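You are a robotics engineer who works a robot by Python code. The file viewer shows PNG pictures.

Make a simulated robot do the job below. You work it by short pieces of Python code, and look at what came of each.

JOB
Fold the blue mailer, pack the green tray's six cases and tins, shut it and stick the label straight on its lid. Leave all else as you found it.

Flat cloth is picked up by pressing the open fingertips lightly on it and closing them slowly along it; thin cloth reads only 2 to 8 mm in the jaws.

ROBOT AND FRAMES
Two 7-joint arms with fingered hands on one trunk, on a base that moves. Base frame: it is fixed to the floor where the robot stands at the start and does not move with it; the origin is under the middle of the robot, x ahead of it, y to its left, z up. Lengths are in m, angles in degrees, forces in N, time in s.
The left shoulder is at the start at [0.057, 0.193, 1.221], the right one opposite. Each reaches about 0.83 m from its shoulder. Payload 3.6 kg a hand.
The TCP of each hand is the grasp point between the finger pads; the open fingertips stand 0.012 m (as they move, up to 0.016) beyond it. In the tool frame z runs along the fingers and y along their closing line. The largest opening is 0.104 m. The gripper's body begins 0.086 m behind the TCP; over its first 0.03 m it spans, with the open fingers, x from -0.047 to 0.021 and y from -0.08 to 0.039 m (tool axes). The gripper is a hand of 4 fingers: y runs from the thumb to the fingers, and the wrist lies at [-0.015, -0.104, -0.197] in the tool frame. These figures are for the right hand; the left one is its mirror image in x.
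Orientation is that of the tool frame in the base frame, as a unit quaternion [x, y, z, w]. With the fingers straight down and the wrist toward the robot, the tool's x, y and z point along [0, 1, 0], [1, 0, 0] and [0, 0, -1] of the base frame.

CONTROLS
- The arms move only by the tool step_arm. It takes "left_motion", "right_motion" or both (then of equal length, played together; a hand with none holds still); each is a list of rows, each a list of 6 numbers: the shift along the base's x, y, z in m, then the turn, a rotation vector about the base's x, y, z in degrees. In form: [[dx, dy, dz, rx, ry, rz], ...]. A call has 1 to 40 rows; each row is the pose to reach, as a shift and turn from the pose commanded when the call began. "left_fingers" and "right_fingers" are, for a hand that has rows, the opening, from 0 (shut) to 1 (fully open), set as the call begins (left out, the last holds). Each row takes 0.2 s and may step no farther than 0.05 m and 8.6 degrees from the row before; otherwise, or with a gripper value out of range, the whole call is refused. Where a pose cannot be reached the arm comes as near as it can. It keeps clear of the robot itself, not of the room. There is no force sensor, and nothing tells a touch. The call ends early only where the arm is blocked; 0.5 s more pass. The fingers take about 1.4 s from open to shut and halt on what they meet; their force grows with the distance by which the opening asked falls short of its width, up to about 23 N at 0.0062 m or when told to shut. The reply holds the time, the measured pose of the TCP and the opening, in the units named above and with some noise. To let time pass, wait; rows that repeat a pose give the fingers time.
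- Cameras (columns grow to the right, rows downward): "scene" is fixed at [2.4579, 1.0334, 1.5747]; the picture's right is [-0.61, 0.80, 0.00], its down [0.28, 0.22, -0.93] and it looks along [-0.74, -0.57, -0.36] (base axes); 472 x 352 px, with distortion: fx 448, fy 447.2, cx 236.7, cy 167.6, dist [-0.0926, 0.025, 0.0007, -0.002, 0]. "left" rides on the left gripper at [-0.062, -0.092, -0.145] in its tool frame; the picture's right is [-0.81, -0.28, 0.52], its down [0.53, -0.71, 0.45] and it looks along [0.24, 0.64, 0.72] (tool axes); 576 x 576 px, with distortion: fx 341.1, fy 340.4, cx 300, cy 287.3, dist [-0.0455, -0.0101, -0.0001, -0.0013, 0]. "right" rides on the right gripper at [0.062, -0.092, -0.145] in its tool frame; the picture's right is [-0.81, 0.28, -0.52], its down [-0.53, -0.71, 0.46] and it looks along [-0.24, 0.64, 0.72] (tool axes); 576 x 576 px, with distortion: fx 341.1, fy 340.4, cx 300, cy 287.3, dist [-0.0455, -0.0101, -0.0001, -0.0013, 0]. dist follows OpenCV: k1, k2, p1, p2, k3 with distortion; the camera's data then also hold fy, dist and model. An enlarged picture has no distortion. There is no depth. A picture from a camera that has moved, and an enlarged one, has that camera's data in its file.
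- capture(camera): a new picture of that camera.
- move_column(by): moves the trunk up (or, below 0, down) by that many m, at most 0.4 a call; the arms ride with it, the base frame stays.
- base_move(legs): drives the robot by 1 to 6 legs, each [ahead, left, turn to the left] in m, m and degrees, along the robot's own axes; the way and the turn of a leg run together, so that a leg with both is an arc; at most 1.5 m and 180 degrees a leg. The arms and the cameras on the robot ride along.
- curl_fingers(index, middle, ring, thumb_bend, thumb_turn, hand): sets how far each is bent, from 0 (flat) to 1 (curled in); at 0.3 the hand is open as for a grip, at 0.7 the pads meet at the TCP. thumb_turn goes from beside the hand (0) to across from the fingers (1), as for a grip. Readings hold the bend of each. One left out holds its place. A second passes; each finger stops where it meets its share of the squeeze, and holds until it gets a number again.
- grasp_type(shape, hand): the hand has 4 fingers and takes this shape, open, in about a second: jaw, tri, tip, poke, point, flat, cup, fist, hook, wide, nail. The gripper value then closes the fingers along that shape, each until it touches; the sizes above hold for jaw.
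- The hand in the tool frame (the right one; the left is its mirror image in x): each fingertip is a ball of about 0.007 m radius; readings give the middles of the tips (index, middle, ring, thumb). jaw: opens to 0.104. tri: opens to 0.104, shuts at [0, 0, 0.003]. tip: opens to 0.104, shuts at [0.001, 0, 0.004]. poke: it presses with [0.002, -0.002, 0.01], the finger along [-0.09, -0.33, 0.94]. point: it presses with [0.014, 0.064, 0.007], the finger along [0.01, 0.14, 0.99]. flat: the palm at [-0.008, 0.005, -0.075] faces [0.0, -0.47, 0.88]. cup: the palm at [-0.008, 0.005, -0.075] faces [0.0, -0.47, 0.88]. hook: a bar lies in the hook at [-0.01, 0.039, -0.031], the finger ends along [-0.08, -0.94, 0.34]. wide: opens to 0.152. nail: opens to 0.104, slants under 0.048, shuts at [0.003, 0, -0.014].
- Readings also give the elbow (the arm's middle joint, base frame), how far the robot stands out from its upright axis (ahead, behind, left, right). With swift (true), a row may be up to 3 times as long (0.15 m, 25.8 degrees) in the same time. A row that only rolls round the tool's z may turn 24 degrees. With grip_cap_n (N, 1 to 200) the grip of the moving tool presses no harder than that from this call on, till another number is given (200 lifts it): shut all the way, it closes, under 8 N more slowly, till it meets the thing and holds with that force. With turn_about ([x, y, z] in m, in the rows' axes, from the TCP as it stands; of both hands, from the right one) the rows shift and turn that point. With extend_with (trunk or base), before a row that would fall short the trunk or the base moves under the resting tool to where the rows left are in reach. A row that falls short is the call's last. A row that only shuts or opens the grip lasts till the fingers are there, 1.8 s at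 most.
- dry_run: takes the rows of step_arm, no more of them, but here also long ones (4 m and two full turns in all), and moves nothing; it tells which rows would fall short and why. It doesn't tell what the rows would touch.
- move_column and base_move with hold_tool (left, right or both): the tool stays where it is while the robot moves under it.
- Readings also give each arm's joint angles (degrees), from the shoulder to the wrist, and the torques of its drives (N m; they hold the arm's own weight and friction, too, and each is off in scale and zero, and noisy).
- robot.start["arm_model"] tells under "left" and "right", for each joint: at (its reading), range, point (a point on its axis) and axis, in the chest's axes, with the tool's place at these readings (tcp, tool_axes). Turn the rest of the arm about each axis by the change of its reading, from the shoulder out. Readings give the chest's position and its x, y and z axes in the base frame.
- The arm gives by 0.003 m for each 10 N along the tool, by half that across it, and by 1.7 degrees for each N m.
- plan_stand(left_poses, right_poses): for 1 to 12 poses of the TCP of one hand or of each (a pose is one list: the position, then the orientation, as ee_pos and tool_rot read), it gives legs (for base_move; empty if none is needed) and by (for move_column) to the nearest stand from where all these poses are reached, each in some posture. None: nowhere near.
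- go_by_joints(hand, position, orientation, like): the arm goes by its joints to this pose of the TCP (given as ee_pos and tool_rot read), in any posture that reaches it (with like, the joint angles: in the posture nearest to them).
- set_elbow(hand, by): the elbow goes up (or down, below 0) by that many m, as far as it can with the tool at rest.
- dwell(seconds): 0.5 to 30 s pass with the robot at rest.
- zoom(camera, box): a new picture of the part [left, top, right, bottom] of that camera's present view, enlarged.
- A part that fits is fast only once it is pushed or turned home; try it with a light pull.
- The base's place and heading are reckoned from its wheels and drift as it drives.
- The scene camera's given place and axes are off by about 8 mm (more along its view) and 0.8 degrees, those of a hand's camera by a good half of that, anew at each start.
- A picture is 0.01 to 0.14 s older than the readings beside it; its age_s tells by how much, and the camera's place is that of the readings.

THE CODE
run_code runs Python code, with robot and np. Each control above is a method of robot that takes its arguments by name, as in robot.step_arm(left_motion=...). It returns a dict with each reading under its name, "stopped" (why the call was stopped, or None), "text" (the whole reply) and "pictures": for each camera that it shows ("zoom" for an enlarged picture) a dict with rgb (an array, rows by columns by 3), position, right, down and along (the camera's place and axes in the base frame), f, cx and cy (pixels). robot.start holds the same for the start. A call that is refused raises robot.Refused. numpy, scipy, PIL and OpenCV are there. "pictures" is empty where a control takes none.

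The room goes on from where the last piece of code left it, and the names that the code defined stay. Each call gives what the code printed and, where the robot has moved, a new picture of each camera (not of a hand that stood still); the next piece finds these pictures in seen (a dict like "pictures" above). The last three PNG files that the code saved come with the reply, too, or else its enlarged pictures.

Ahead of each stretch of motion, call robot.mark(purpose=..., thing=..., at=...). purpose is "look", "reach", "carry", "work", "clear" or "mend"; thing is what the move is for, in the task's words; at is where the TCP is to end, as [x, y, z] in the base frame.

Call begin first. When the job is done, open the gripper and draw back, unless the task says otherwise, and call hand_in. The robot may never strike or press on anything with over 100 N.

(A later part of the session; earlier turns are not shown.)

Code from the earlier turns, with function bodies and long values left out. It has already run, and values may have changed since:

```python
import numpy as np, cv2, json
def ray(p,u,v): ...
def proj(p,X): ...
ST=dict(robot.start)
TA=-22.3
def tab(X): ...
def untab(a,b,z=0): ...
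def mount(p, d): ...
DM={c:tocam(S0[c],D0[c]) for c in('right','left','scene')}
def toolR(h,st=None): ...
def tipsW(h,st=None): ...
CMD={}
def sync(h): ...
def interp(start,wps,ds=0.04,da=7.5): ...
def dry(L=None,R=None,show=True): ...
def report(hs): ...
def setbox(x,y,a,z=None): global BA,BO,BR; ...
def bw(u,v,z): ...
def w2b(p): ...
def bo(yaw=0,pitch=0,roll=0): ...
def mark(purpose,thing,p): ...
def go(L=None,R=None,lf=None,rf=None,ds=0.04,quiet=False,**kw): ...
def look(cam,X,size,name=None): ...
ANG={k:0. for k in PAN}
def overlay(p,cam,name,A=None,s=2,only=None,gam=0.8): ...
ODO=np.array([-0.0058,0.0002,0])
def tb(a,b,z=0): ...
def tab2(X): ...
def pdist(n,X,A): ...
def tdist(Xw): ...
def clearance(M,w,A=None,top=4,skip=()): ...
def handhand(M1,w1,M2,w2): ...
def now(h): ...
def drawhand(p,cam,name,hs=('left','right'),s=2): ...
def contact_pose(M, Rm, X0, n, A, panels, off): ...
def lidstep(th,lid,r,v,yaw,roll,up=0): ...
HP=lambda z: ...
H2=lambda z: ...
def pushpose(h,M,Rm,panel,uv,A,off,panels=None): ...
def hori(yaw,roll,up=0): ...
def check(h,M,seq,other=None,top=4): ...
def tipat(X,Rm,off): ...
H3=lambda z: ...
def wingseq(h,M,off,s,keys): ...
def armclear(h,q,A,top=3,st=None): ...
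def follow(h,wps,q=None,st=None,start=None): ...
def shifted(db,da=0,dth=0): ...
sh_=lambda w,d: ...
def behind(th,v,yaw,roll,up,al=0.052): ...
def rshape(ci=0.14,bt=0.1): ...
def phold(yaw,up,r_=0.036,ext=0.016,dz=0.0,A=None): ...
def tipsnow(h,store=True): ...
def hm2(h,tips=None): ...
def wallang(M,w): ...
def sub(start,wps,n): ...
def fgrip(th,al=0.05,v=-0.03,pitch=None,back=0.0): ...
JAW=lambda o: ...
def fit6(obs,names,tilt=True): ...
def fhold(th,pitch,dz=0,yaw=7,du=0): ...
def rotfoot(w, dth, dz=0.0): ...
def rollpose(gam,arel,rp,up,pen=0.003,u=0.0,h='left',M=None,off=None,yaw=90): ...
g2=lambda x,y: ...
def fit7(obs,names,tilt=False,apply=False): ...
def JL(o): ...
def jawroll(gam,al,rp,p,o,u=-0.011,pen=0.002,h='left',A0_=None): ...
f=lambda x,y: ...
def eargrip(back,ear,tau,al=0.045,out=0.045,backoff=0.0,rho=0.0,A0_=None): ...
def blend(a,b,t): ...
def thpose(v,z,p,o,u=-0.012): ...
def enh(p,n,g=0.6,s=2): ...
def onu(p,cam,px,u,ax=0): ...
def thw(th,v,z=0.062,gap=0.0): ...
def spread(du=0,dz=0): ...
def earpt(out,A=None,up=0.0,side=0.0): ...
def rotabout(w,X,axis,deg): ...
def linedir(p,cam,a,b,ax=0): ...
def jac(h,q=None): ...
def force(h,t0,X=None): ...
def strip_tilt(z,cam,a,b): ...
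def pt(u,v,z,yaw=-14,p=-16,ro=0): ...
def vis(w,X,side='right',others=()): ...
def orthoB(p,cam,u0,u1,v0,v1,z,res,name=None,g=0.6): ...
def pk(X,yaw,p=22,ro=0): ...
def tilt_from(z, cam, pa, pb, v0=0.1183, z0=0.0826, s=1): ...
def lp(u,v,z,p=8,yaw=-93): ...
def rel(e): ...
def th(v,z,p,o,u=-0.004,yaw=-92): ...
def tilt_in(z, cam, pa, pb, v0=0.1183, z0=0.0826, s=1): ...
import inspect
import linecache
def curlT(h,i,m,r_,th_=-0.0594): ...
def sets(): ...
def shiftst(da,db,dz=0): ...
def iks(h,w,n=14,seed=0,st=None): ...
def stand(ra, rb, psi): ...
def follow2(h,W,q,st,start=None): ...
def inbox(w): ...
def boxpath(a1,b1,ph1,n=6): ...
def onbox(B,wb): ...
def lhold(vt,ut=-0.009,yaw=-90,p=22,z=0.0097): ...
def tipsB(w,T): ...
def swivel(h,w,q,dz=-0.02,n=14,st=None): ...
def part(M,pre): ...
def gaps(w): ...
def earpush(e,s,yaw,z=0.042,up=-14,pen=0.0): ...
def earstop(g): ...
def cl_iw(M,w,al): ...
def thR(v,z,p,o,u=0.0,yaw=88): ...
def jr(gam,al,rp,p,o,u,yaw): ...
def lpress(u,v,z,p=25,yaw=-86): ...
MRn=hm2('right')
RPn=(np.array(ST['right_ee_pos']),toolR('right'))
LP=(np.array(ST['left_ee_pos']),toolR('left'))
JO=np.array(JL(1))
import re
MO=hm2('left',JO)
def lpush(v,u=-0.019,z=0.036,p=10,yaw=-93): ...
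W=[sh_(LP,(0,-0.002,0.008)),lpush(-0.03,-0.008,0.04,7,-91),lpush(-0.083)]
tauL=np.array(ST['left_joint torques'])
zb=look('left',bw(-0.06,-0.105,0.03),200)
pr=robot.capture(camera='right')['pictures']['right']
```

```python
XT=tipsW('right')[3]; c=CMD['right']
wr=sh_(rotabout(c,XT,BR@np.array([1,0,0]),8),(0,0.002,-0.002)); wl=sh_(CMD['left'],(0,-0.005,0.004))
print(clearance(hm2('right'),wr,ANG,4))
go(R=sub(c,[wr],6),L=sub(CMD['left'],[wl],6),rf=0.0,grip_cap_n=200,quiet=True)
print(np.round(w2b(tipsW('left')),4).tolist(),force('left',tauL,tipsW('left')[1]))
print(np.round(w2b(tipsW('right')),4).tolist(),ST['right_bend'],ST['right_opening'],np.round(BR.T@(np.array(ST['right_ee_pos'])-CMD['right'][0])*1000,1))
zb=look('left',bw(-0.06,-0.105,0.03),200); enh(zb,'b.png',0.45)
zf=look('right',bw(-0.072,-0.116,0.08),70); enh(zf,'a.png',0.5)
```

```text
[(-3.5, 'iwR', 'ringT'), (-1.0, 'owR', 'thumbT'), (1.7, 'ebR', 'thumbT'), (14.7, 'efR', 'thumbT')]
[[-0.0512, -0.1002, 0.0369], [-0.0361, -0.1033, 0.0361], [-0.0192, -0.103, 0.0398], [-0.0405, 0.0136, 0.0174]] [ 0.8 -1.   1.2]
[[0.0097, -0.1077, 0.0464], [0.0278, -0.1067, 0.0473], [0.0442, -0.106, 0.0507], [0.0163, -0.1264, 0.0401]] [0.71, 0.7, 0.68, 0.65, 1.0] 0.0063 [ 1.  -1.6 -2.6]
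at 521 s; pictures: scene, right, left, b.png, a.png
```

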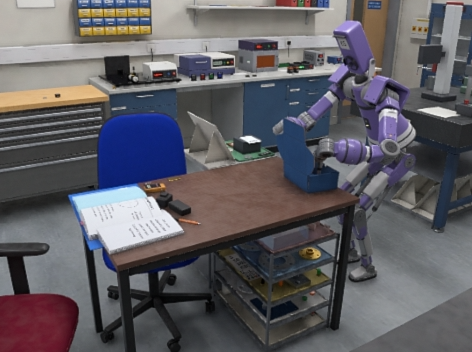

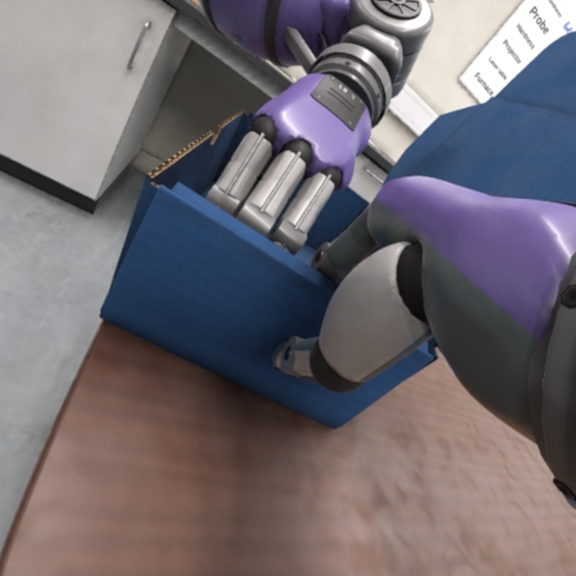

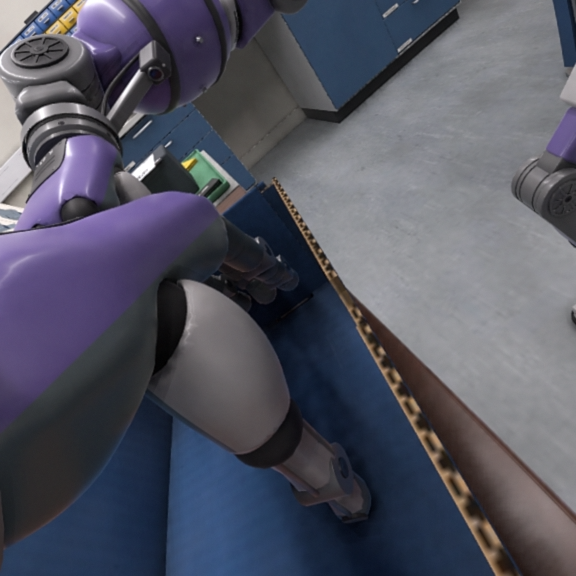

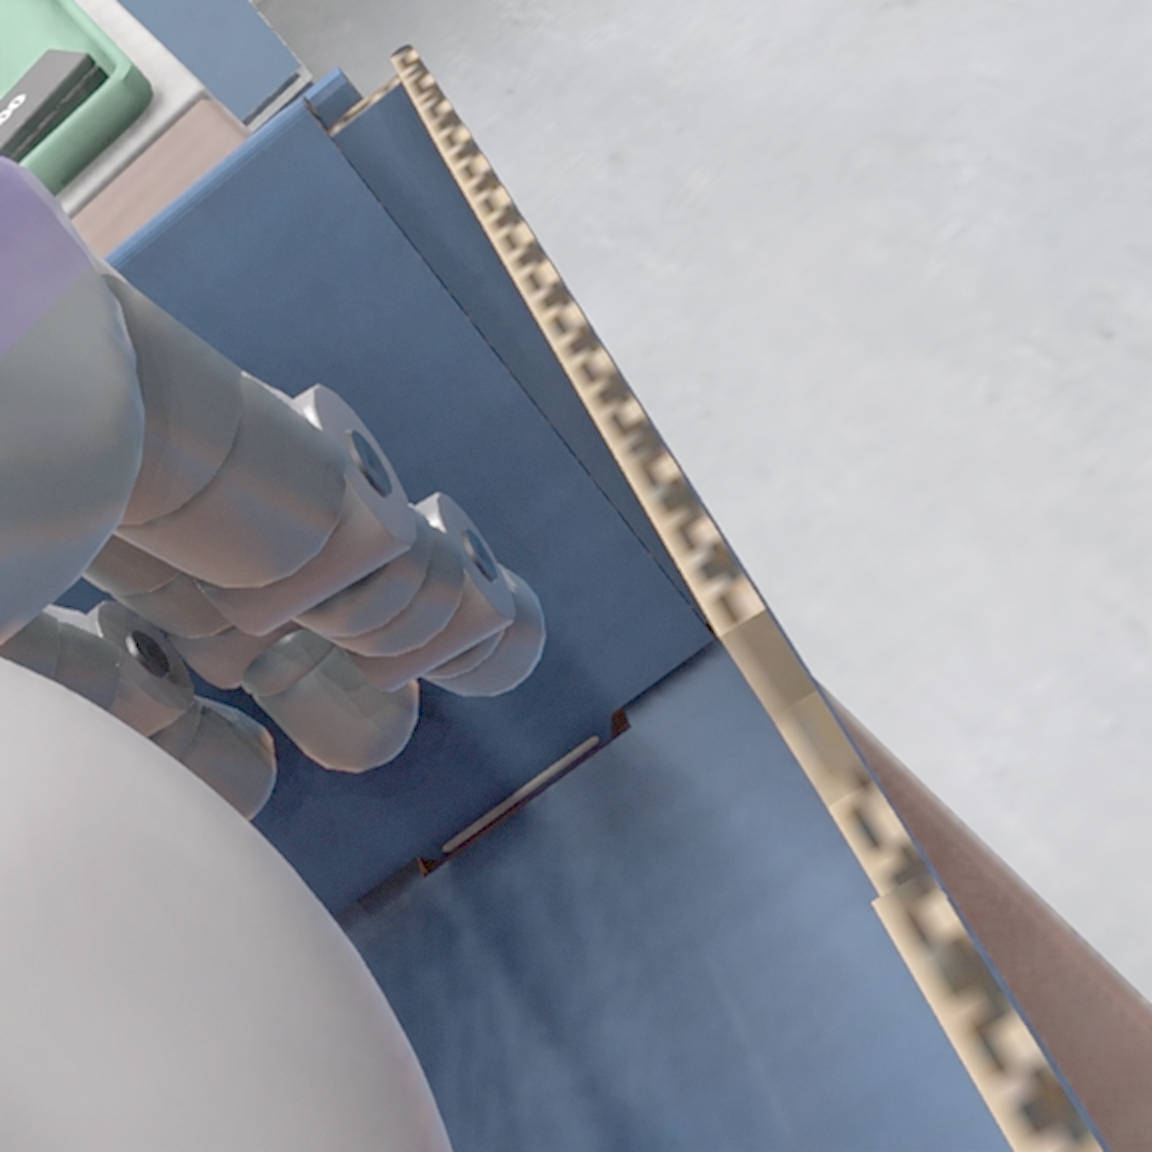

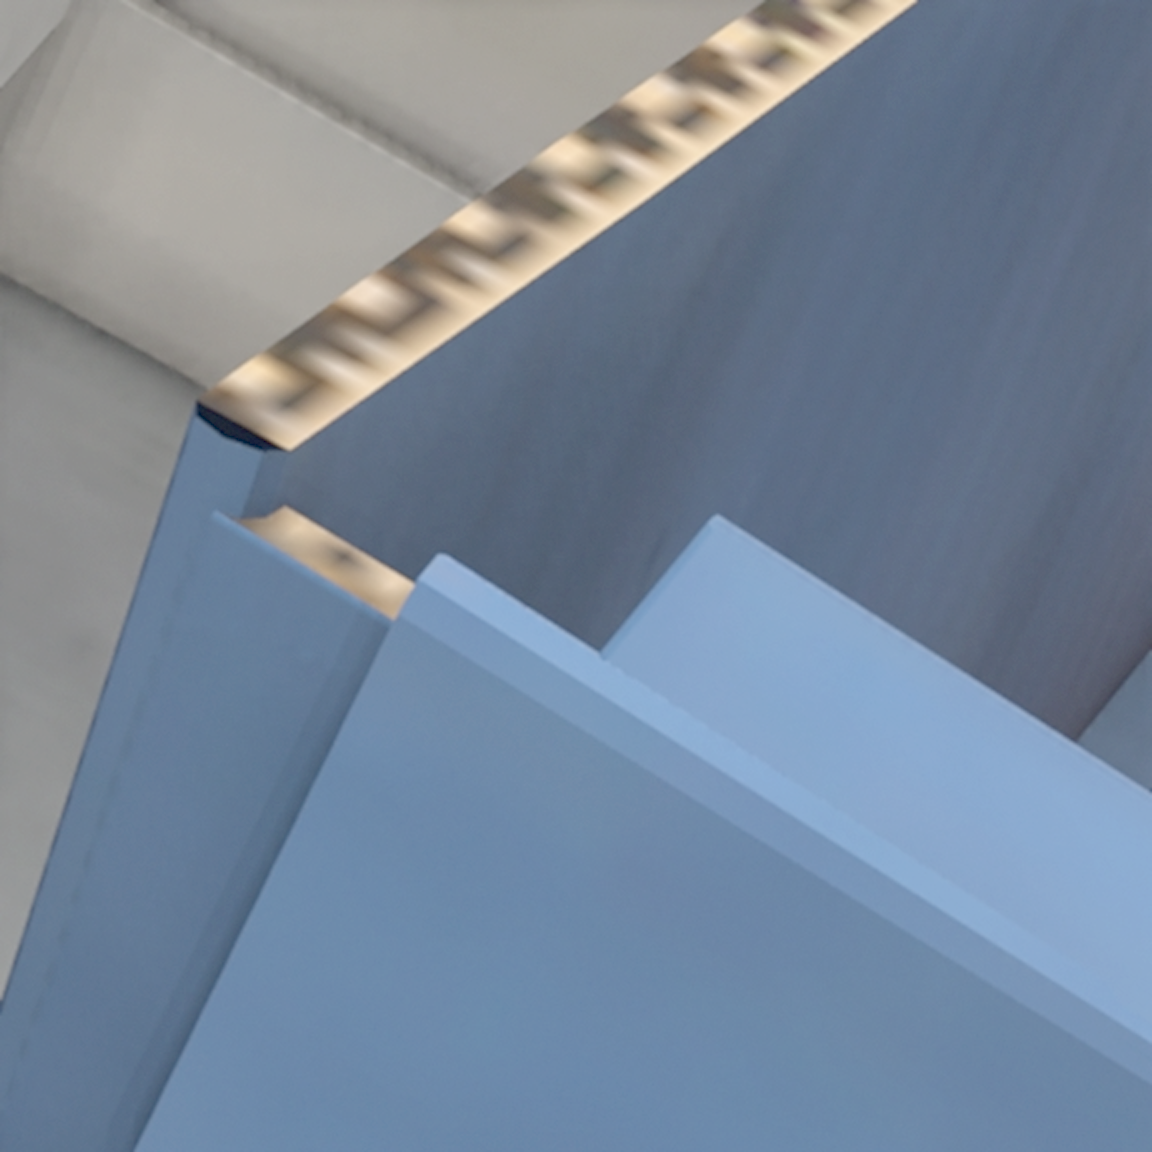

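```python
pr=robot.capture(camera='right')['pictures']['right']; pl=robot.capture(camera='left')['pictures']['left']
obs=[(zf,'right','owR',(-0.078,-0.2005,0),f(393,620)),(zf,'right','front',(-0.1577,-0.1153,0),f(198,402)),(pr,'right','owR',(-0.078,-0.1183,0),f(201,633)),(pr,'right','owR',(0.078,-0.1183,0),f(670,857)),(zb,'left','base',(-0.0265,-0.1095,0.0027),f(425,876)),(zb,'left','base',(-0.0547,-0.1095,0.0027),f(632,727)),(zb,'left','front',(-0.1577,-0.1153),f(400,52))]
ANG.update(owR=90.5,stR=68,iwR=111.5)
fit7(obs,['front'],apply=True)
print(np.round(w2b(tipsW('left')),4).tolist(),np.round(w2b(tipsW('right')),4).tolist())
print('left cam: iw top corner',np.round(onu(zb,'left',f(303,100),0.0865,2),4),'ow top',np.round(onu(zb,'left',f(337,68),0.085,2),4))
MRn=hm2('right'); RPn=(np.array(ST['right_ee_pos']),toolR('right')); LP=(np.array(ST['left_ee_pos']),toolR('left'))
T1=np.array(JL(0.15)); TLm=T1[:2].mean(0); M1=hm2('left',T1)
def lpress(u,v,z,p=25,yaw=-89): return tipat(bw(u,v,z),bo(yaw,p),TLm)
W=[sh_(LP,(0,0.012,0.004)),(bw(-0.04,-0.045,0.07),bo(-91,15)),lpress(-0.042,-0.098,0.108,22),lpress(-0.042,-0.113,0.103)]
for w in interp(LP,W,0.015)+[lpress(-0.042,-0.113,0.09)]:
    print(np.round(w2b(w[0]),3),clearance(M1,w,ANG,2),clearance(MO,w,ANG,1),handhand(M1,w,MRn,RPn),handhand(MO,w,MRn,RPn))
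t=dry(L=W)
```

```text
{'front': 85.2} pose [-5.9 -3.9  4.9] res [3, -22, 0, 1, -8, 6, 2, -1, 6, -17, -9, -12, -10, -10]
table [0.0898 0.3798 0.    ] -5.6
[[-0.0533, -0.0921, 0.0369], [-0.0386, -0.0965, 0.0361], [-0.0217, -0.0976, 0.0398], [-0.033, 0.0204, 0.0174]] [[0.0067, -0.1047, 0.0464], [0.0248, -0.1053, 0.0473], [0.0412, -0.106, 0.0507], [0.0117, -0.124, 0.0401]]
left cam: iw top corner [-0.0729 -0.1058  0.0865] ow top [-0.0772 -0.1105  0.085 ]
[-0.041 -0.024  0.034] [(18.0, 'base', 'thumbT'), (18.4, 'front', 'index6')] [(10.2, 'base', 'thumbT')] (18, 'ring4', 'index5') (12, 'ring4', 'index4')
[-0.041 -0.031  0.046] [(20.9, 'front', 'index6'), (29.7, 'base', 'thumbT')] [(7.1, 'iwR', 'ring7')] (13, 'ring4', 'index4') (9, 'ring4', 'index3')
[-0.04  -0.038  0.058] [(23.2, 'front', 'index7'), (27.5, 'iwR', 'ring5')] [(1.9, 'iwR', 'ring7')] (10, 'ring4', 'index3') (6, 'ring5', 'index2')
[-0.04  -0.045  0.07 ] [(24.4, 'iwR', 'middle5'), (25.5, 'front', 'index7')] [(-0.2, 'iwR', 'ringT')] (7, 'ring5', 'index3') (2, 'ring5', 'index1')
[-0.041 -0.054  0.079] [(19.4, 'iwR', 'middle6'), (20.8, 'stR', 'middle6')] [(-2.2, 'stR', 'middleT')] (5, 'ring5', 'index2') (-2, 'ring5', 'palm')
[-0.042 -0.064  0.088] [(16.7, 'iwR', 'middle7'), (18.0, 'stR', 'middle7')] [(10.7, 'stR', 'middleT')] (4, 'ring5', 'index1') (-5, 'ring6', 'palm')
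[-0.044 -0.073  0.097] [(16.3, 'iwR', 'middle7'), (16.4, 'stR', 'middle7')] [(23.9, 'stR', 'middleT')] (3, 'ring5', 'palm') (-4, 'ring7', 'palm')
[-0.045 -0.083  0.106] [(17.9, 'stR', 'middleT'), (18.0, 'iwR', 'middleT')] [(26.6, 'front', 'thumb6')] (0, 'ring6', 'palm') (-4, 'ring7', 'palm')
[-0.045 -0.09   0.103] [(12.1, 'stR', 'middleT'), (12.8, 'iwR', 'middleT')] [(25.5, 'front', 'thumb6')] (-3, 'ring6', 'palm') (-4, 'ring7', 'palm')
[-0.045 -0.098  0.1  ] [(8.4, 'stR', 'middleT'), (9.8, 'iwR', 'middleT')] [(25.0, 'front', 'thumb6')] (-3, 'ring6', 'palm') (-7, 'ring7', 'palm')
[-0.045 -0.098  0.087] [(-4.5, 'stR', 'middleT'), (-3.2, 'iwR', 'middleT')] [(23.9, 'front', 'thumb6')] (-3, 'ring4', 'palm') (-6, 'ring6', 'palm')
every row is in reach
at 521 s; pictures: scene
```

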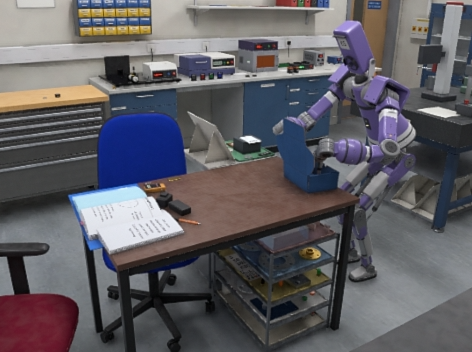

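```python
setbox(*tb(0.0963,0.3826)[:2],TA-10.4); setbox(*bw(-0.001,-0.002,0)[:2],BA)
overlay(pr,'right','r.png'); overlay(pl,'left','l.png',gam=0.6)
ps=look('scene',bw(0,0,0.08),80); overlay(ps,'scene','s.png')
```

```text
at 521 s; pictures: r.png, l.png, s.png
```

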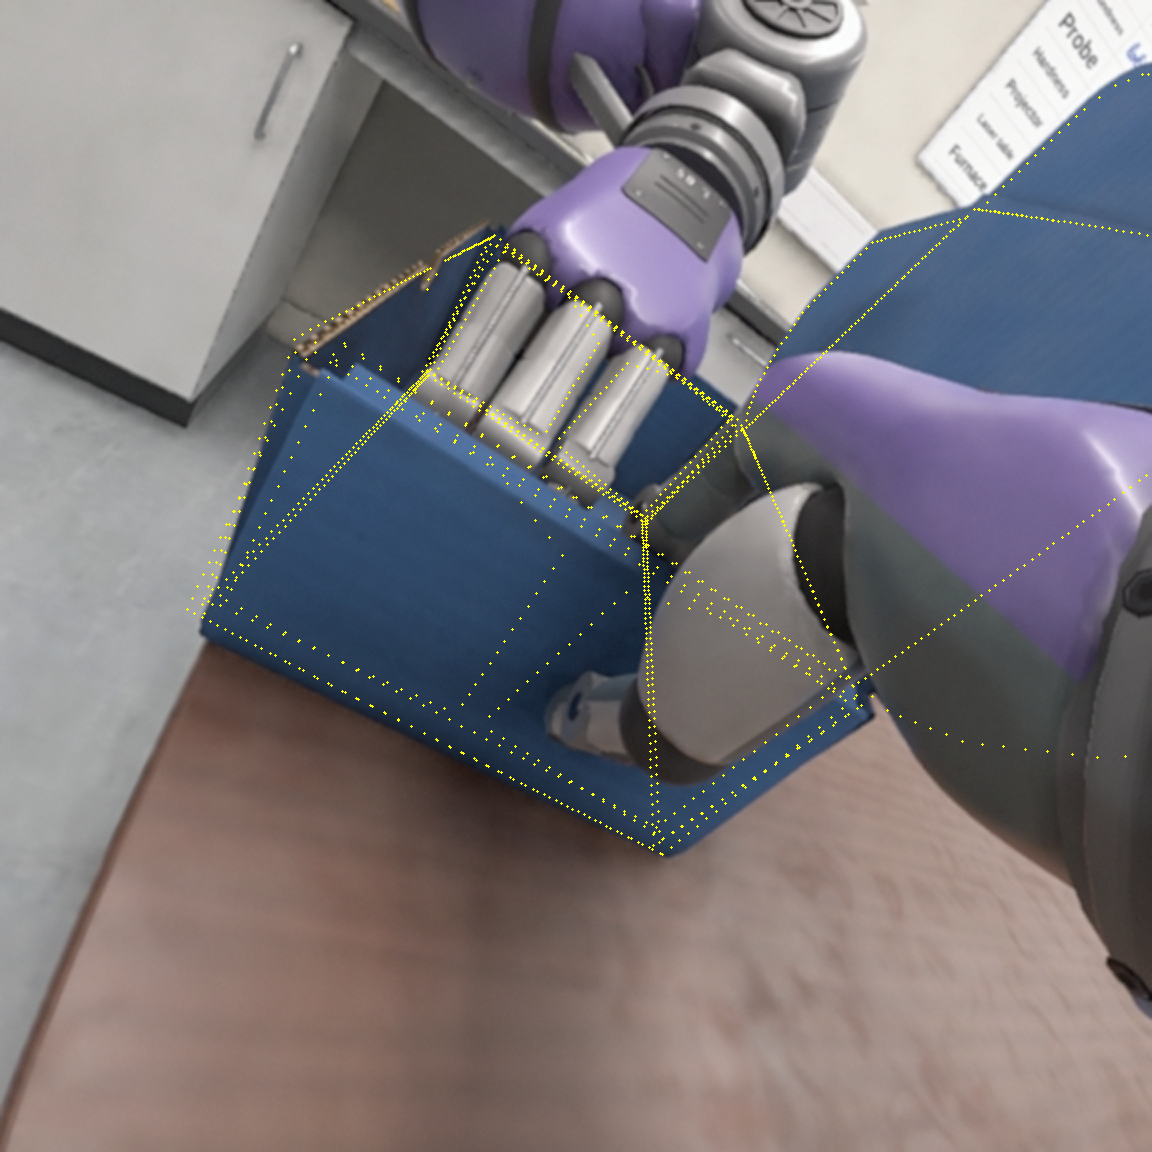

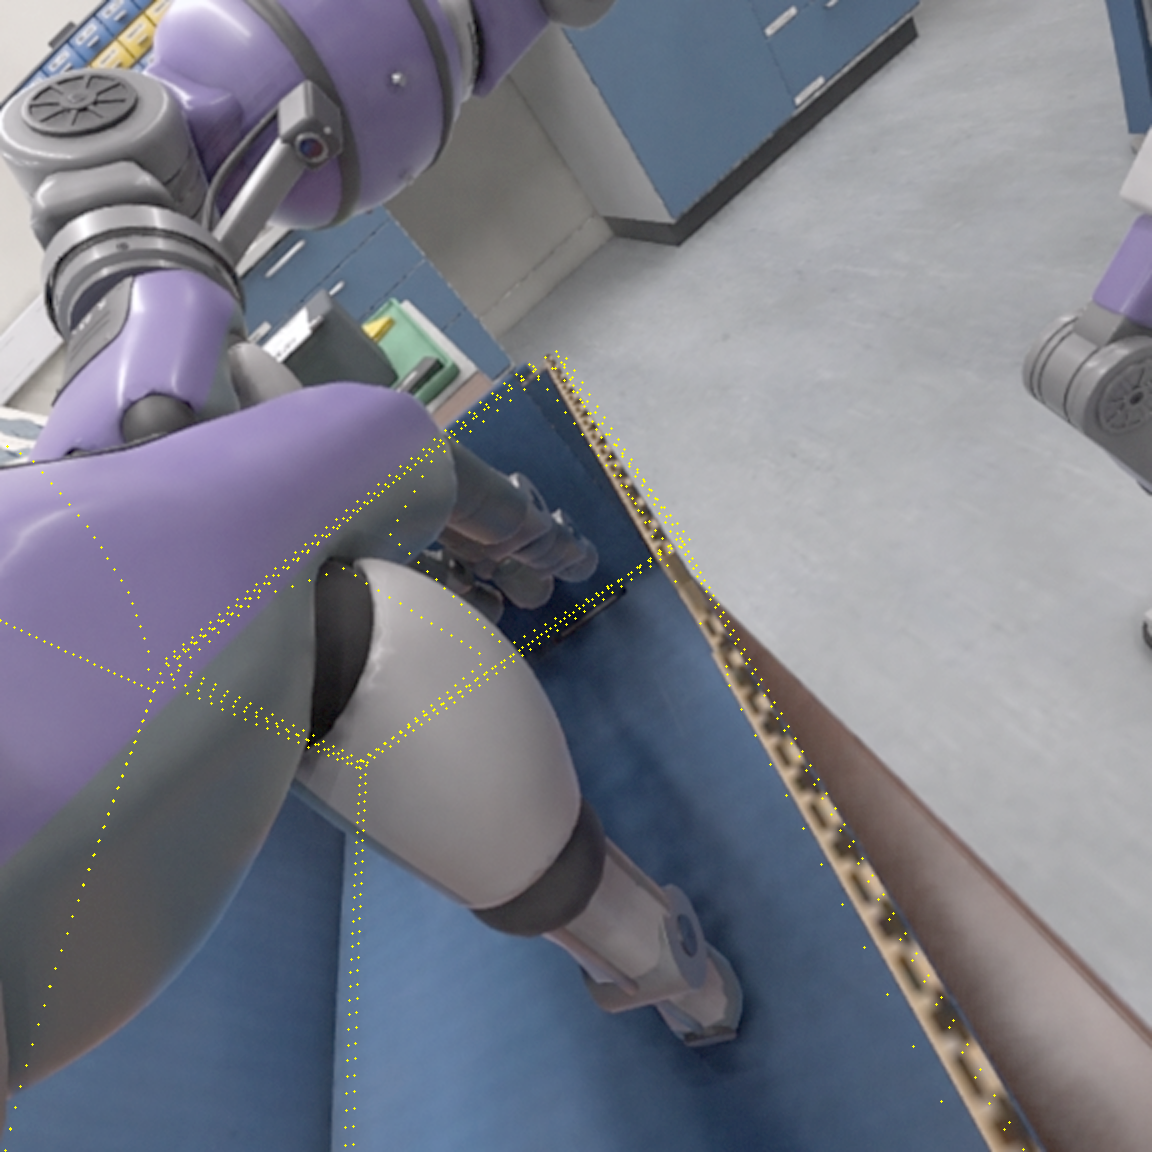

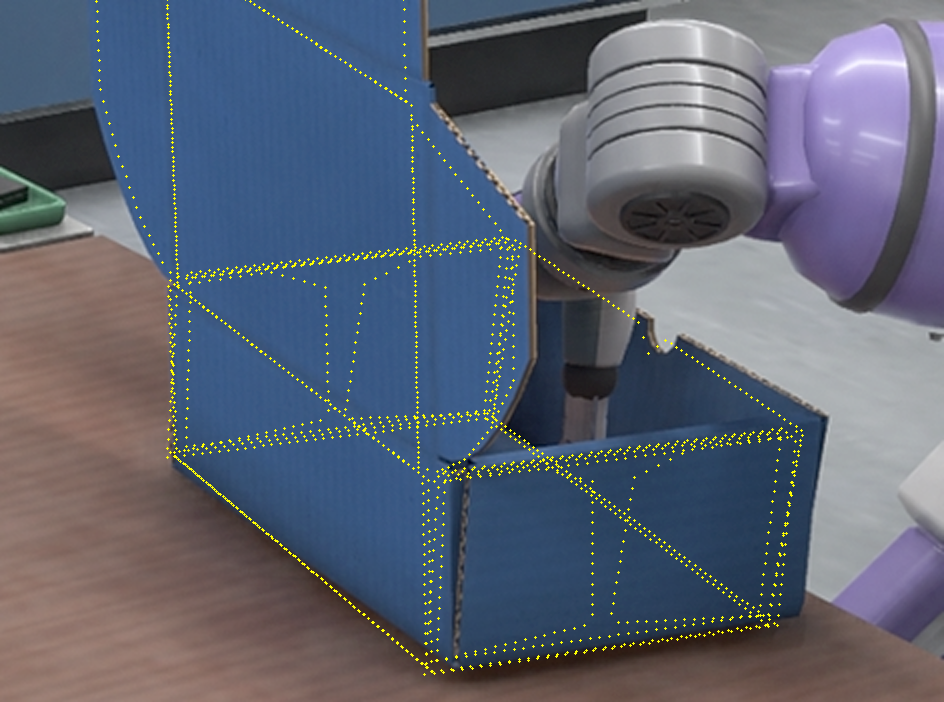

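```python
XT=tipsW('right')[[0,1,3,3]].mean(0); c=CMD['right']
wr=sh_(rotabout(c,XT,BR@np.array([1,0,0]),-9),(0,-0.001,-0.002)); RPn=rotabout((np.array(ST['right_ee_pos']),toolR('right')),XT,BR@np.array([1,0,0]),-9)
W=[sh_(LP,(0,0.014,0.004)),(bw(-0.047,-0.043,0.072),bo(-91,15)),lpress(-0.05,-0.095,0.110,22),lpress(-0.05,-0.112,0.105)]
for w in interp(LP,W,0.015)+[lpress(-0.05,-0.113,0.09)]:
    print(np.round(w2b(w[0]),3),clearance(M1,w,ANG,2),handhand(M1,w,MRn,RPn))
t=dry(L=W,R=[wr])
if t.startswith('every'):
    mark('reach','top of the right side wall of the blue mailer',W[-1][0])
    go(R=sub(c,[wr],3),L=sub(CMD['left'],W[:1],3),lf=0.15,quiet=True)
    go(L=[w+(0.016,) for w in W[1:]],quiet=True); tauL=np.array(ST['left_joint torques'])
    print(np.round(w2b(tipsW('left')),4).tolist(),np.round(w2b(tipsW('right')),4).tolist(),ST['right_opening'],np.round(BR.T@(np.array(ST['right_ee_pos'])-CMD['right'][0])*1000,1))
    pr=robot.capture(camera='right')['pictures']['right']; overlay(pr,'right','r.png')
    zb=look('left',bw(-0.055,-0.11,0.05),230); overlay(zb,'left','b.png',gam=0.5)
    zf=look('right',bw(-0.045,-0.115,0.09),130); enh(zf,'a.png',0.6)
```

```text
[-0.042 -0.028  0.034] [(18.0, 'base', 'thumbT'), (19.0, 'front', 'index7')] (15, 'ring3', 'index4')
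[-0.044 -0.033  0.047] [(18.9, 'front', 'index7'), (30.4, 'base', 'thumbT')] (14, 'ring4', 'index4')
[-0.045 -0.038  0.059] [(18.8, 'front', 'index7'), (28.3, 'iwR', 'middle5')] (14, 'ring4', 'index3')
[-0.047 -0.043  0.072] [(18.7, 'front', 'index7'), (27.1, 'iwR', 'middle5')] (14, 'ring5', 'index2')
[-0.048 -0.052  0.081] [(18.7, 'front', 'index7'), (22.3, 'iwR', 'middle6')] (14, 'ring5', 'index1')
[-0.05  -0.061  0.09 ] [(19.5, 'front', 'indexT'), (19.8, 'iwR', 'middle7')] (11, 'ring4', 'palm')
[-0.051 -0.071  0.099] [(19.5, 'iwR', 'middle7'), (19.7, 'stR', 'middle7')] (10, 'ring5', 'palm')
[-0.053 -0.08   0.108] [(21.2, 'iwR', 'middleT'), (21.3, 'stR', 'middleT')] (10, 'ring6', 'palm')
[-0.053 -0.088  0.105] [(14.7, 'stR', 'middleT'), (15.3, 'iwR', 'middleT')] (10, 'ring6', 'palm')
[-0.053 -0.097  0.102] [(10.4, 'stR', 'middleT'), (11.8, 'iwR', 'middleT')] (9, 'ring5', 'palm')
[-0.053 -0.098  0.087] [(-4.5, 'stR', 'middleT'), (-3.2, 'iwR', 'middleT')] (9, 'ring4', 'palm')
every row is in reach
[[-0.0588, -0.1126, 0.1058], [-0.0408, -0.112, 0.1058], [-0.0243, -0.1111, 0.1093], [-0.0524, -0.0839, 0.093]] [[0.0151, -0.1033, 0.0454], [0.0284, -0.1032, 0.0459], [0.0456, -0.1039, 0.0478], [0.0179, -0.1219, 0.0424]] 0.0058 [ 1.2  0.9 -0.3]
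at 525 s; pictures: scene, right, left, r.png, b.png, a.png
```

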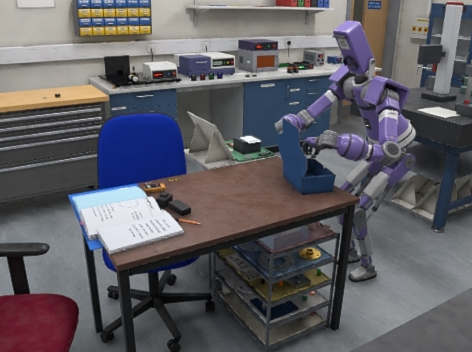

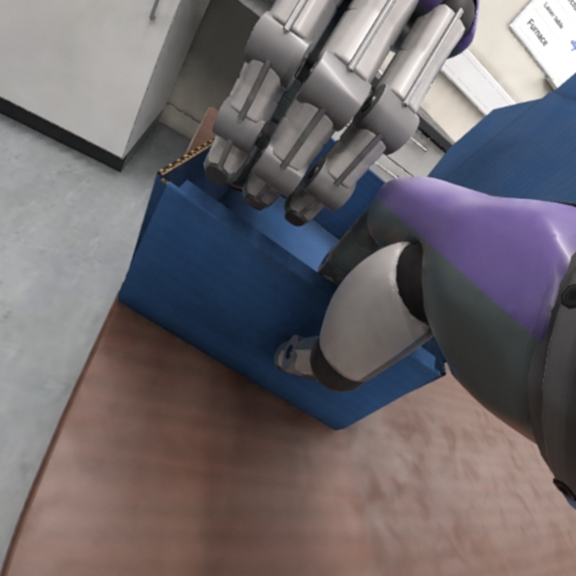

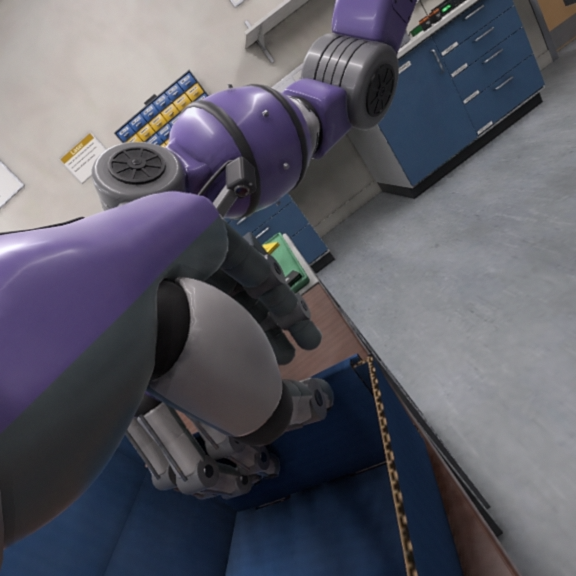

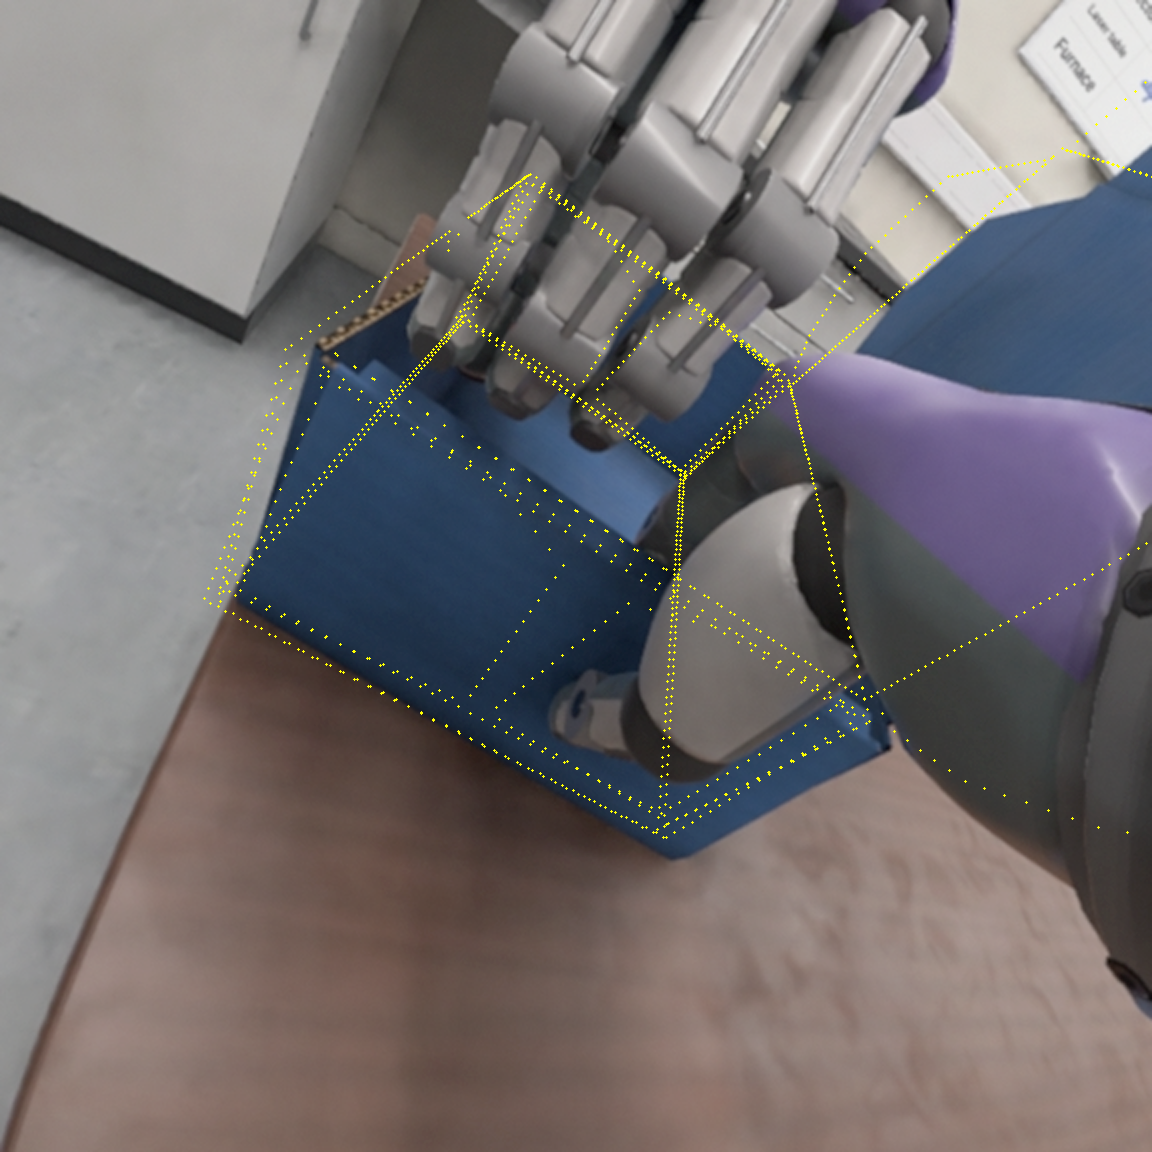

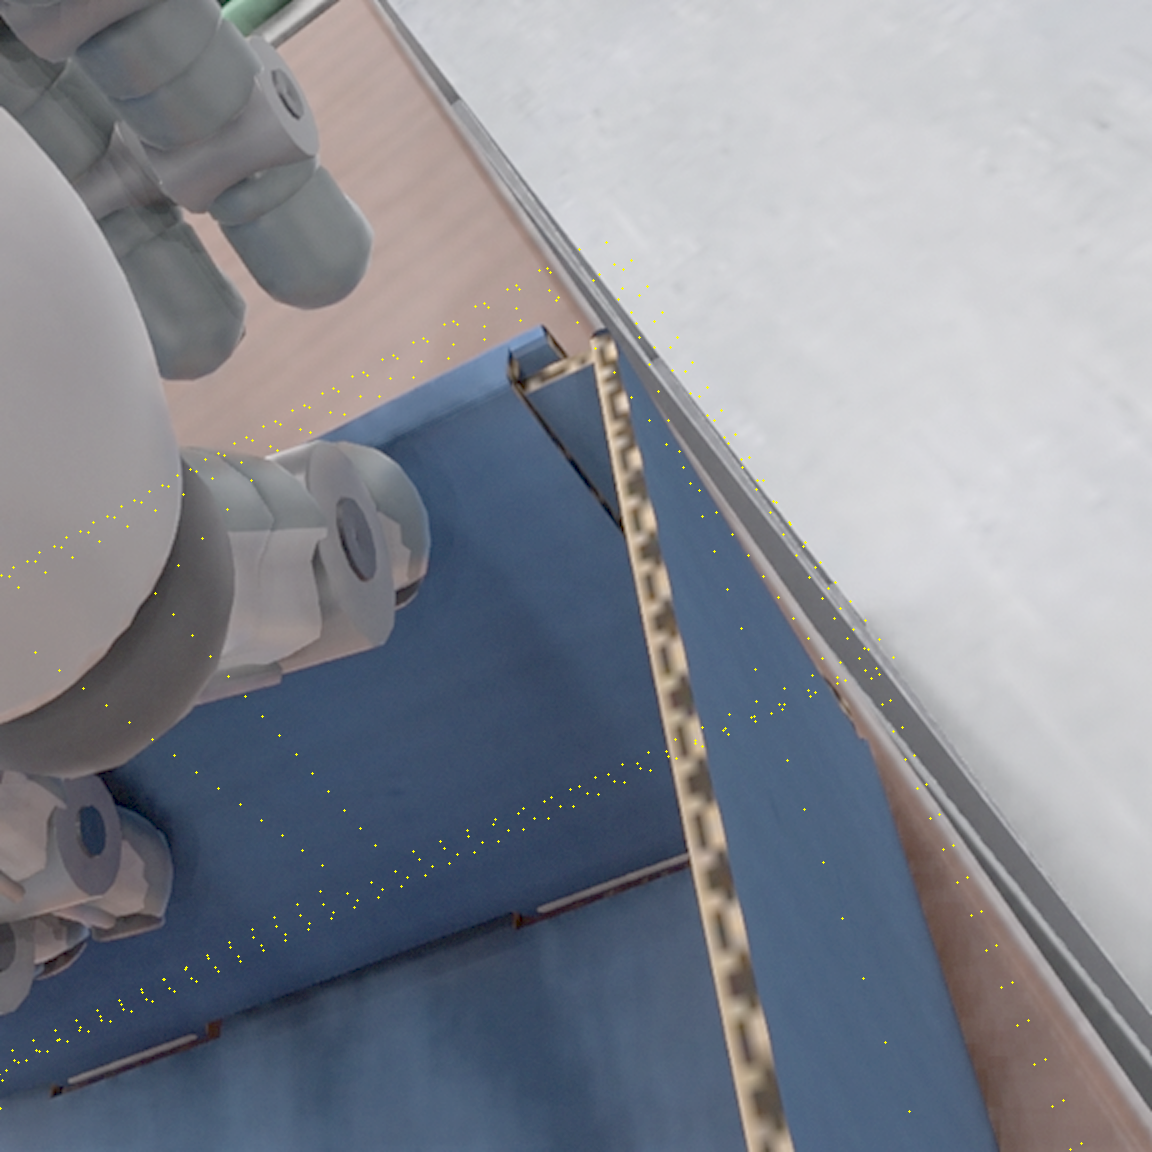

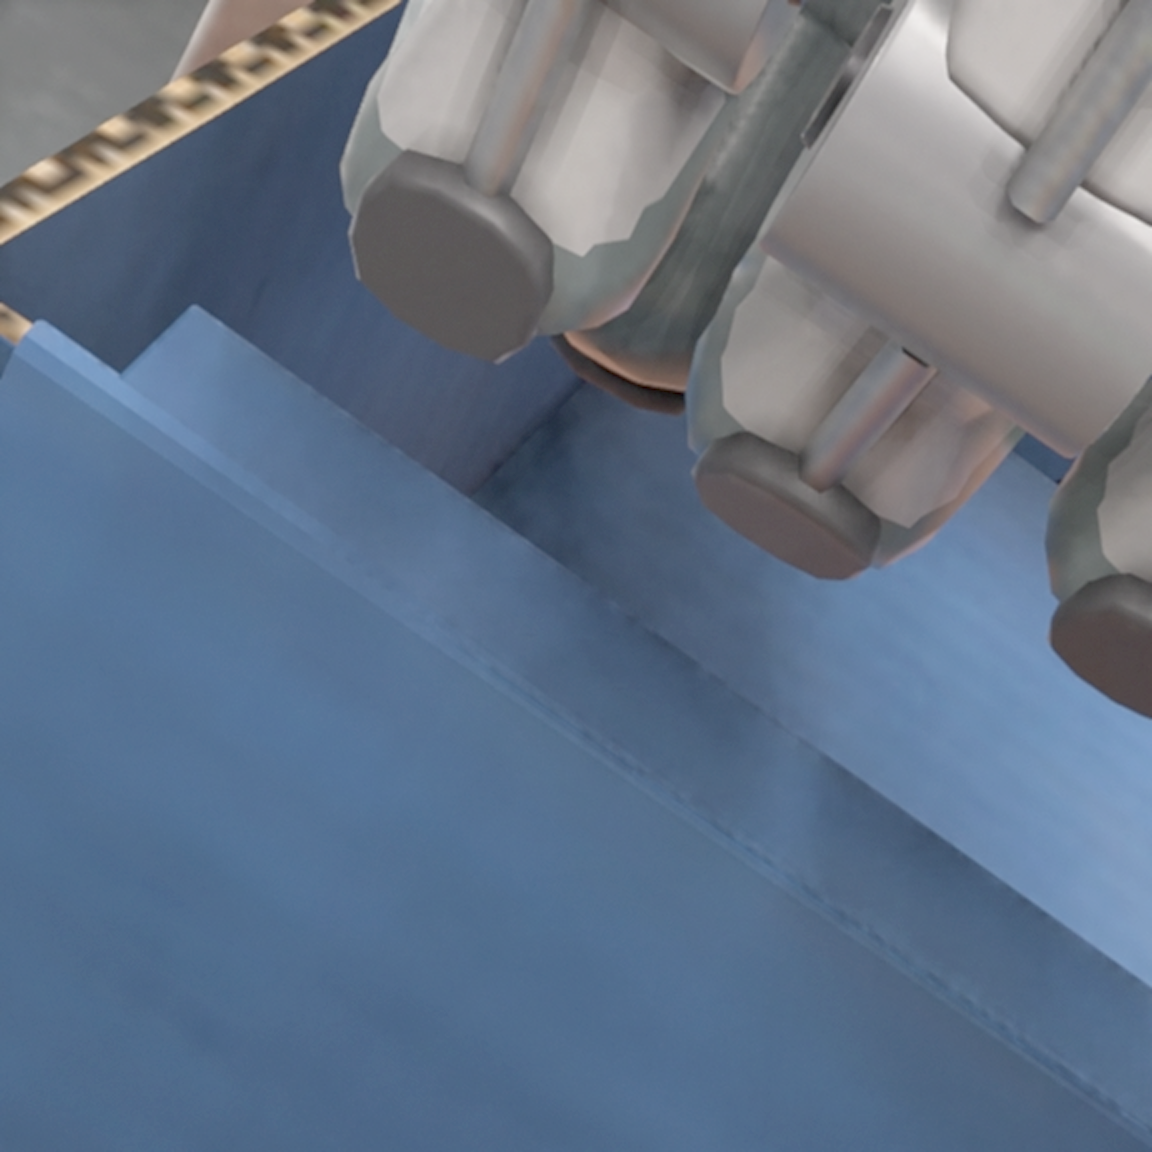

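```python
pl=robot.capture(camera='left')['pictures']['left']
def z2full(z,p,cam,px):
    o,d=ray(mount(z,DM[cam]),*px); return proj(mount(p,DM[cam]),o+d*0.2)[0]
obsR=[(pr,'right','owR',(-0.078,-0.1183,0),f(237,599)),(pr,'right','owR',(0.078,-0.1183,0),f(674,860)),(pr,'right','owR',(0.078,-0.2005,0),f(878,752)),(pr,'right','owR',(-0.078,-0.2005,0),f(336,371)),(pr,'right','front',(-0.1577,-0.1153,0),f(316,347))]
obsL=[(pl,'left',n,uv,z2full(zb,pl,'left',f(*px))) for n,uv,px in[('base',(-0.0265,-0.1095,0.0027),(516,928)),('base',(0.0265,-0.1095,0.0027),(221,1032)),('base',(0.0547,-0.1095,0.0027),(52,1098)),('front',(-0.1577,-0.1153),(601,336)),('owR',(-0.078,-0.2005,0.0015),(548,333))]]
fit7(obsR,['front','owR']); fit7(obsL,['front','owR']); fit7(obsR+obsL,['front','owR'],apply=True)
print(np.round(w2b(tipsW('left')),4).tolist(),np.round(w2b(tipsW('right')),4).tolist())
print('left cam: iw top corner',np.round(onu(zb,'left',f(511,352),0.087,2),4),'ow top',np.round(onu(zb,'left',f(545,326),0.085,2),4))
print('right cam: strip inner',np.round(onu(zf,'right',f(196,305),0.0873,2),4),'outer',np.round(onu(zf,'right',f(122,374),0.0852,2),4))
```

```text
{'front': 84.3, 'owR': 88.5} pose [13.4  2.  -3.6] res [-2, 1, 3, 0, 3, -1, -1, 0, 1, -3]
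{'front': 84.1, 'owR': 89.9} pose [16.8  4.9 -5.1] res [2, 0, -2, 1, 1, -1, 0, -1, -1, 0]
{'front': 83.8, 'owR': 87.8} pose [14.3  3.6 -3.9] res [1, -2, 3, -1, 3, -1, 1, -1, 2, -5, 2, -3, -2, 0, 1, -2, 0, -5, -2, -7]
table [0.1097 0.3818 0.    ] -14.3
[[-0.0651, -0.1208, 0.1058], [-0.0472, -0.1191, 0.1058], [-0.0308, -0.1171, 0.1093], [-0.0606, -0.0918, 0.093]] [[0.0081, -0.1066, 0.0454], [0.0213, -0.1056, 0.0459], [0.0385, -0.1052, 0.0478], [0.0121, -0.125, 0.0424]]
left cam: iw top corner [-0.0753 -0.1109  0.087 ] ow top [-0.0788 -0.1148  0.085 ]
right cam: strip inner [-0.0734 -0.1178  0.0873] outer [-0.0737 -0.1231  0.0852]
at 525 s; pictures: none, as the robot has not moved
```

```python
import inspect
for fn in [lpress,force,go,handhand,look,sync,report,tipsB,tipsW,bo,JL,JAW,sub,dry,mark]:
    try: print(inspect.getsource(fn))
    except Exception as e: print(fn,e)
report()
print(CMD)
```

```text
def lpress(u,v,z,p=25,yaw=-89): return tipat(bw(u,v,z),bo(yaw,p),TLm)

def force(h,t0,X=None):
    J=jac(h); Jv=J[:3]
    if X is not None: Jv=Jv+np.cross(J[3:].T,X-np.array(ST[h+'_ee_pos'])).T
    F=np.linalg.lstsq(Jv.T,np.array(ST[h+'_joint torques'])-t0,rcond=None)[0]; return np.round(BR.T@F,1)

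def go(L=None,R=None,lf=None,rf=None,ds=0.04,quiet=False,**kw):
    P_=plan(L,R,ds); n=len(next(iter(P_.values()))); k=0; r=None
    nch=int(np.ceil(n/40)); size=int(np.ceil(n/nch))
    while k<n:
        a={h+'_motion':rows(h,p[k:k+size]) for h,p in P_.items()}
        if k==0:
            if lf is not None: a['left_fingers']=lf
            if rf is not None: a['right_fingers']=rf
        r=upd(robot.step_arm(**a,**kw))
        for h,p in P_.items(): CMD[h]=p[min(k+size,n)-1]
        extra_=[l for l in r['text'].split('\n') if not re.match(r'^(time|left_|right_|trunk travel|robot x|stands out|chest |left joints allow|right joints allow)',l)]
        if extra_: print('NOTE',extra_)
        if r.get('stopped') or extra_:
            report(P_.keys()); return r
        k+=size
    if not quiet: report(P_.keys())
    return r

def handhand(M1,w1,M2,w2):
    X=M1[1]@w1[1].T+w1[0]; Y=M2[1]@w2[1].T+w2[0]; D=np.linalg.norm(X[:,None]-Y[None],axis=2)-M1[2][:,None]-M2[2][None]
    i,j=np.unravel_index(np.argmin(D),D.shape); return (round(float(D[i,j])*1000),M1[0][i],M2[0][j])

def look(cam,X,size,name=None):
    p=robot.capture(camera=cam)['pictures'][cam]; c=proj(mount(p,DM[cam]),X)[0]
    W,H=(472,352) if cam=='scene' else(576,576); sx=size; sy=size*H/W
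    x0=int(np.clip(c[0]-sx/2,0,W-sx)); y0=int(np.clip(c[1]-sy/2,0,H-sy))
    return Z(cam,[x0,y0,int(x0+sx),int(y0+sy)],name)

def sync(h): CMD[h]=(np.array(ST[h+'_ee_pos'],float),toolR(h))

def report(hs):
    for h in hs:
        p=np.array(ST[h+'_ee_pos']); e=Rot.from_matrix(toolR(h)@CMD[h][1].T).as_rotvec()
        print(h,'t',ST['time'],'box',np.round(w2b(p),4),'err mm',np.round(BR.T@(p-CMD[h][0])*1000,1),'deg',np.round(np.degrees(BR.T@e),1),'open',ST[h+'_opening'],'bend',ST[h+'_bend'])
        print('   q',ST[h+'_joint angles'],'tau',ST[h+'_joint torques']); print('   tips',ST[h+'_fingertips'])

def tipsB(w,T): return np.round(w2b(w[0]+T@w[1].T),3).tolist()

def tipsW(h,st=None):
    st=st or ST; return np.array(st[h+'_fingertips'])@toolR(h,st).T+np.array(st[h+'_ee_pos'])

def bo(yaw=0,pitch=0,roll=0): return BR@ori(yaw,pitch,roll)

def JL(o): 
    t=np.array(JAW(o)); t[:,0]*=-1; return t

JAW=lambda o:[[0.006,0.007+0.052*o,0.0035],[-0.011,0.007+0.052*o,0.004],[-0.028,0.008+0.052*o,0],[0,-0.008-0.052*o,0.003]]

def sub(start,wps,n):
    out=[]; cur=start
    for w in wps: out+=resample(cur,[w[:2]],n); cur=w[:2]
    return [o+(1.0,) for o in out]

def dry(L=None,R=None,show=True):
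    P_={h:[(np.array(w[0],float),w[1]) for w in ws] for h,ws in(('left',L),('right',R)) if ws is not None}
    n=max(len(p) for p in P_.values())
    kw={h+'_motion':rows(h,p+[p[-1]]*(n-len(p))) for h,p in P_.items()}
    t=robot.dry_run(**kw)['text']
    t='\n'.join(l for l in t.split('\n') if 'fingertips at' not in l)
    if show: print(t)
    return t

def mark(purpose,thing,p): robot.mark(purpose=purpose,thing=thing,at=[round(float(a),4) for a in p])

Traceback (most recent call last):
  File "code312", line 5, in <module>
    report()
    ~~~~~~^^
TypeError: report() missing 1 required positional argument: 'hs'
at 525 s; pictures: none, as the robot has not moved
```

```python
report(['left','right'])
for h in CMD: print(h,np.round(w2b(CMD[h][0]),4), np.round(BR.T@CMD[h][1],3).tolist())
print(TLm, tauL)
print(np.round(w2b(tipsW('left')),4)); print(np.round(w2b(tipsW('right')),4))
ps={c:robot.capture(camera=c)['pictures'][c] for c in ['scene','left','right']}
```

```text
left t 524.8 box [-0.0594 -0.1045  0.103 ] err mm [0.6 0.4 0.9] deg [-0.   0.1 -0.1] open 0.0151 bend [0.64, 0.64, 0.64, 0.64, 1.0]
   q [52.3, 43.8, -15.1, 100.4, -74.9, 80.1, 115.5] tau [8.53, 7.67, 5.95, 3.92, 0.78, -0.48, -0.01]
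   tips [[-0.007, 0.0155, 0.0041], [0.011, 0.0153, 0.004], [0.0275, 0.0162, 0.0006], [-0.0001, -0.0158, 0.0037]]
right t 524.8 box [ 0.0111 -0.1136  0.0468] err mm [ 1.1  0.9 -0.3] deg [-0.  -0.1 -0.3] open 0.0058 bend [0.7, 0.7, 0.69, 0.65, 1.0]
   q [79.8, 5.2, -51.2, 71.8, -105.5, 64.9, 132.4] tau [15.55, -1.59, 4.02, 3.96, 0.12, -0.26, 0.02]
   tips [[0.0028, 0.0066, 0.003], [-0.0105, 0.0073, 0.0026], [-0.0277, 0.0077, 0.0007], [-0.0007, -0.0121, 0.0017]]
left [-0.0601 -0.1049  0.1021] [[0.996, 0.077, 0.036], [0.085, -0.903, -0.421], [-0.0, 0.423, -0.906]]
right [ 0.01   -0.1145  0.0471] [[-0.999, -0.031, -0.011], [-0.033, 0.974, 0.225], [0.004, 0.225, -0.974]]
[0.0025 0.0148 0.0037] [ 8.53  7.67  5.95  3.92  0.78 -0.48 -0.01]
[[-0.0651 -0.1208  0.1058]
 [-0.0472 -0.1191  0.1058]
 [-0.0308 -0.1171  0.1093]
 [-0.0606 -0.0918  0.093 ]]
[[ 0.0081 -0.1066  0.0454]
 [ 0.0213 -0.1056  0.0459]
 [ 0.0385 -0.1052  0.0478]
 [ 0.0121 -0.125   0.0424]]
at 525 s; pictures: none, as the robot has not moved
```

```python
z1=look('left',bw(-0.045,-0.11,0.05),300,'a.png')
z2=look('right',bw(0.03,-0.11,0.06),400,'b.png')
z3=look('scene',bw(0,0,0.08),150,'c.png')
MR=hm2('right',np.array(ST['right_fingertips'])); ML=hm2('left',np.array(ST['left_fingertips']))
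wR=(np.array(ST['right_ee_pos']),toolR('right'))
for u in (-0.056,-0.05,-0.045,-0.04):
  for z in (0.094,0.085,0.075):
    print(u,z,handhand(ML,lpress(u,-0.1135,z),MR,wR))
```

```text
-0.056 0.094 (10, 'ring4', 'palm')
-0.056 0.085 (11, 'ring4', 'palm')
-0.056 0.075 (10, 'ring2', 'palm')
-0.05 0.094 (4, 'ring4', 'palm')
-0.05 0.085 (5, 'ring4', 'palm')
-0.05 0.075 (4, 'ring2', 'palm')
-0.045 0.094 (0, 'ring4', 'palm')
-0.045 0.085 (0, 'ring4', 'palm')
-0.045 0.075 (0, 'ring2', 'palm')
-0.04 0.094 (-5, 'ring4', 'palm')
-0.04 0.085 (-5, 'ring4', 'palm')
-0.04 0.075 (-5, 'ring2', 'palm')
at 525 s; pictures: a.png, b.png, c.png
```

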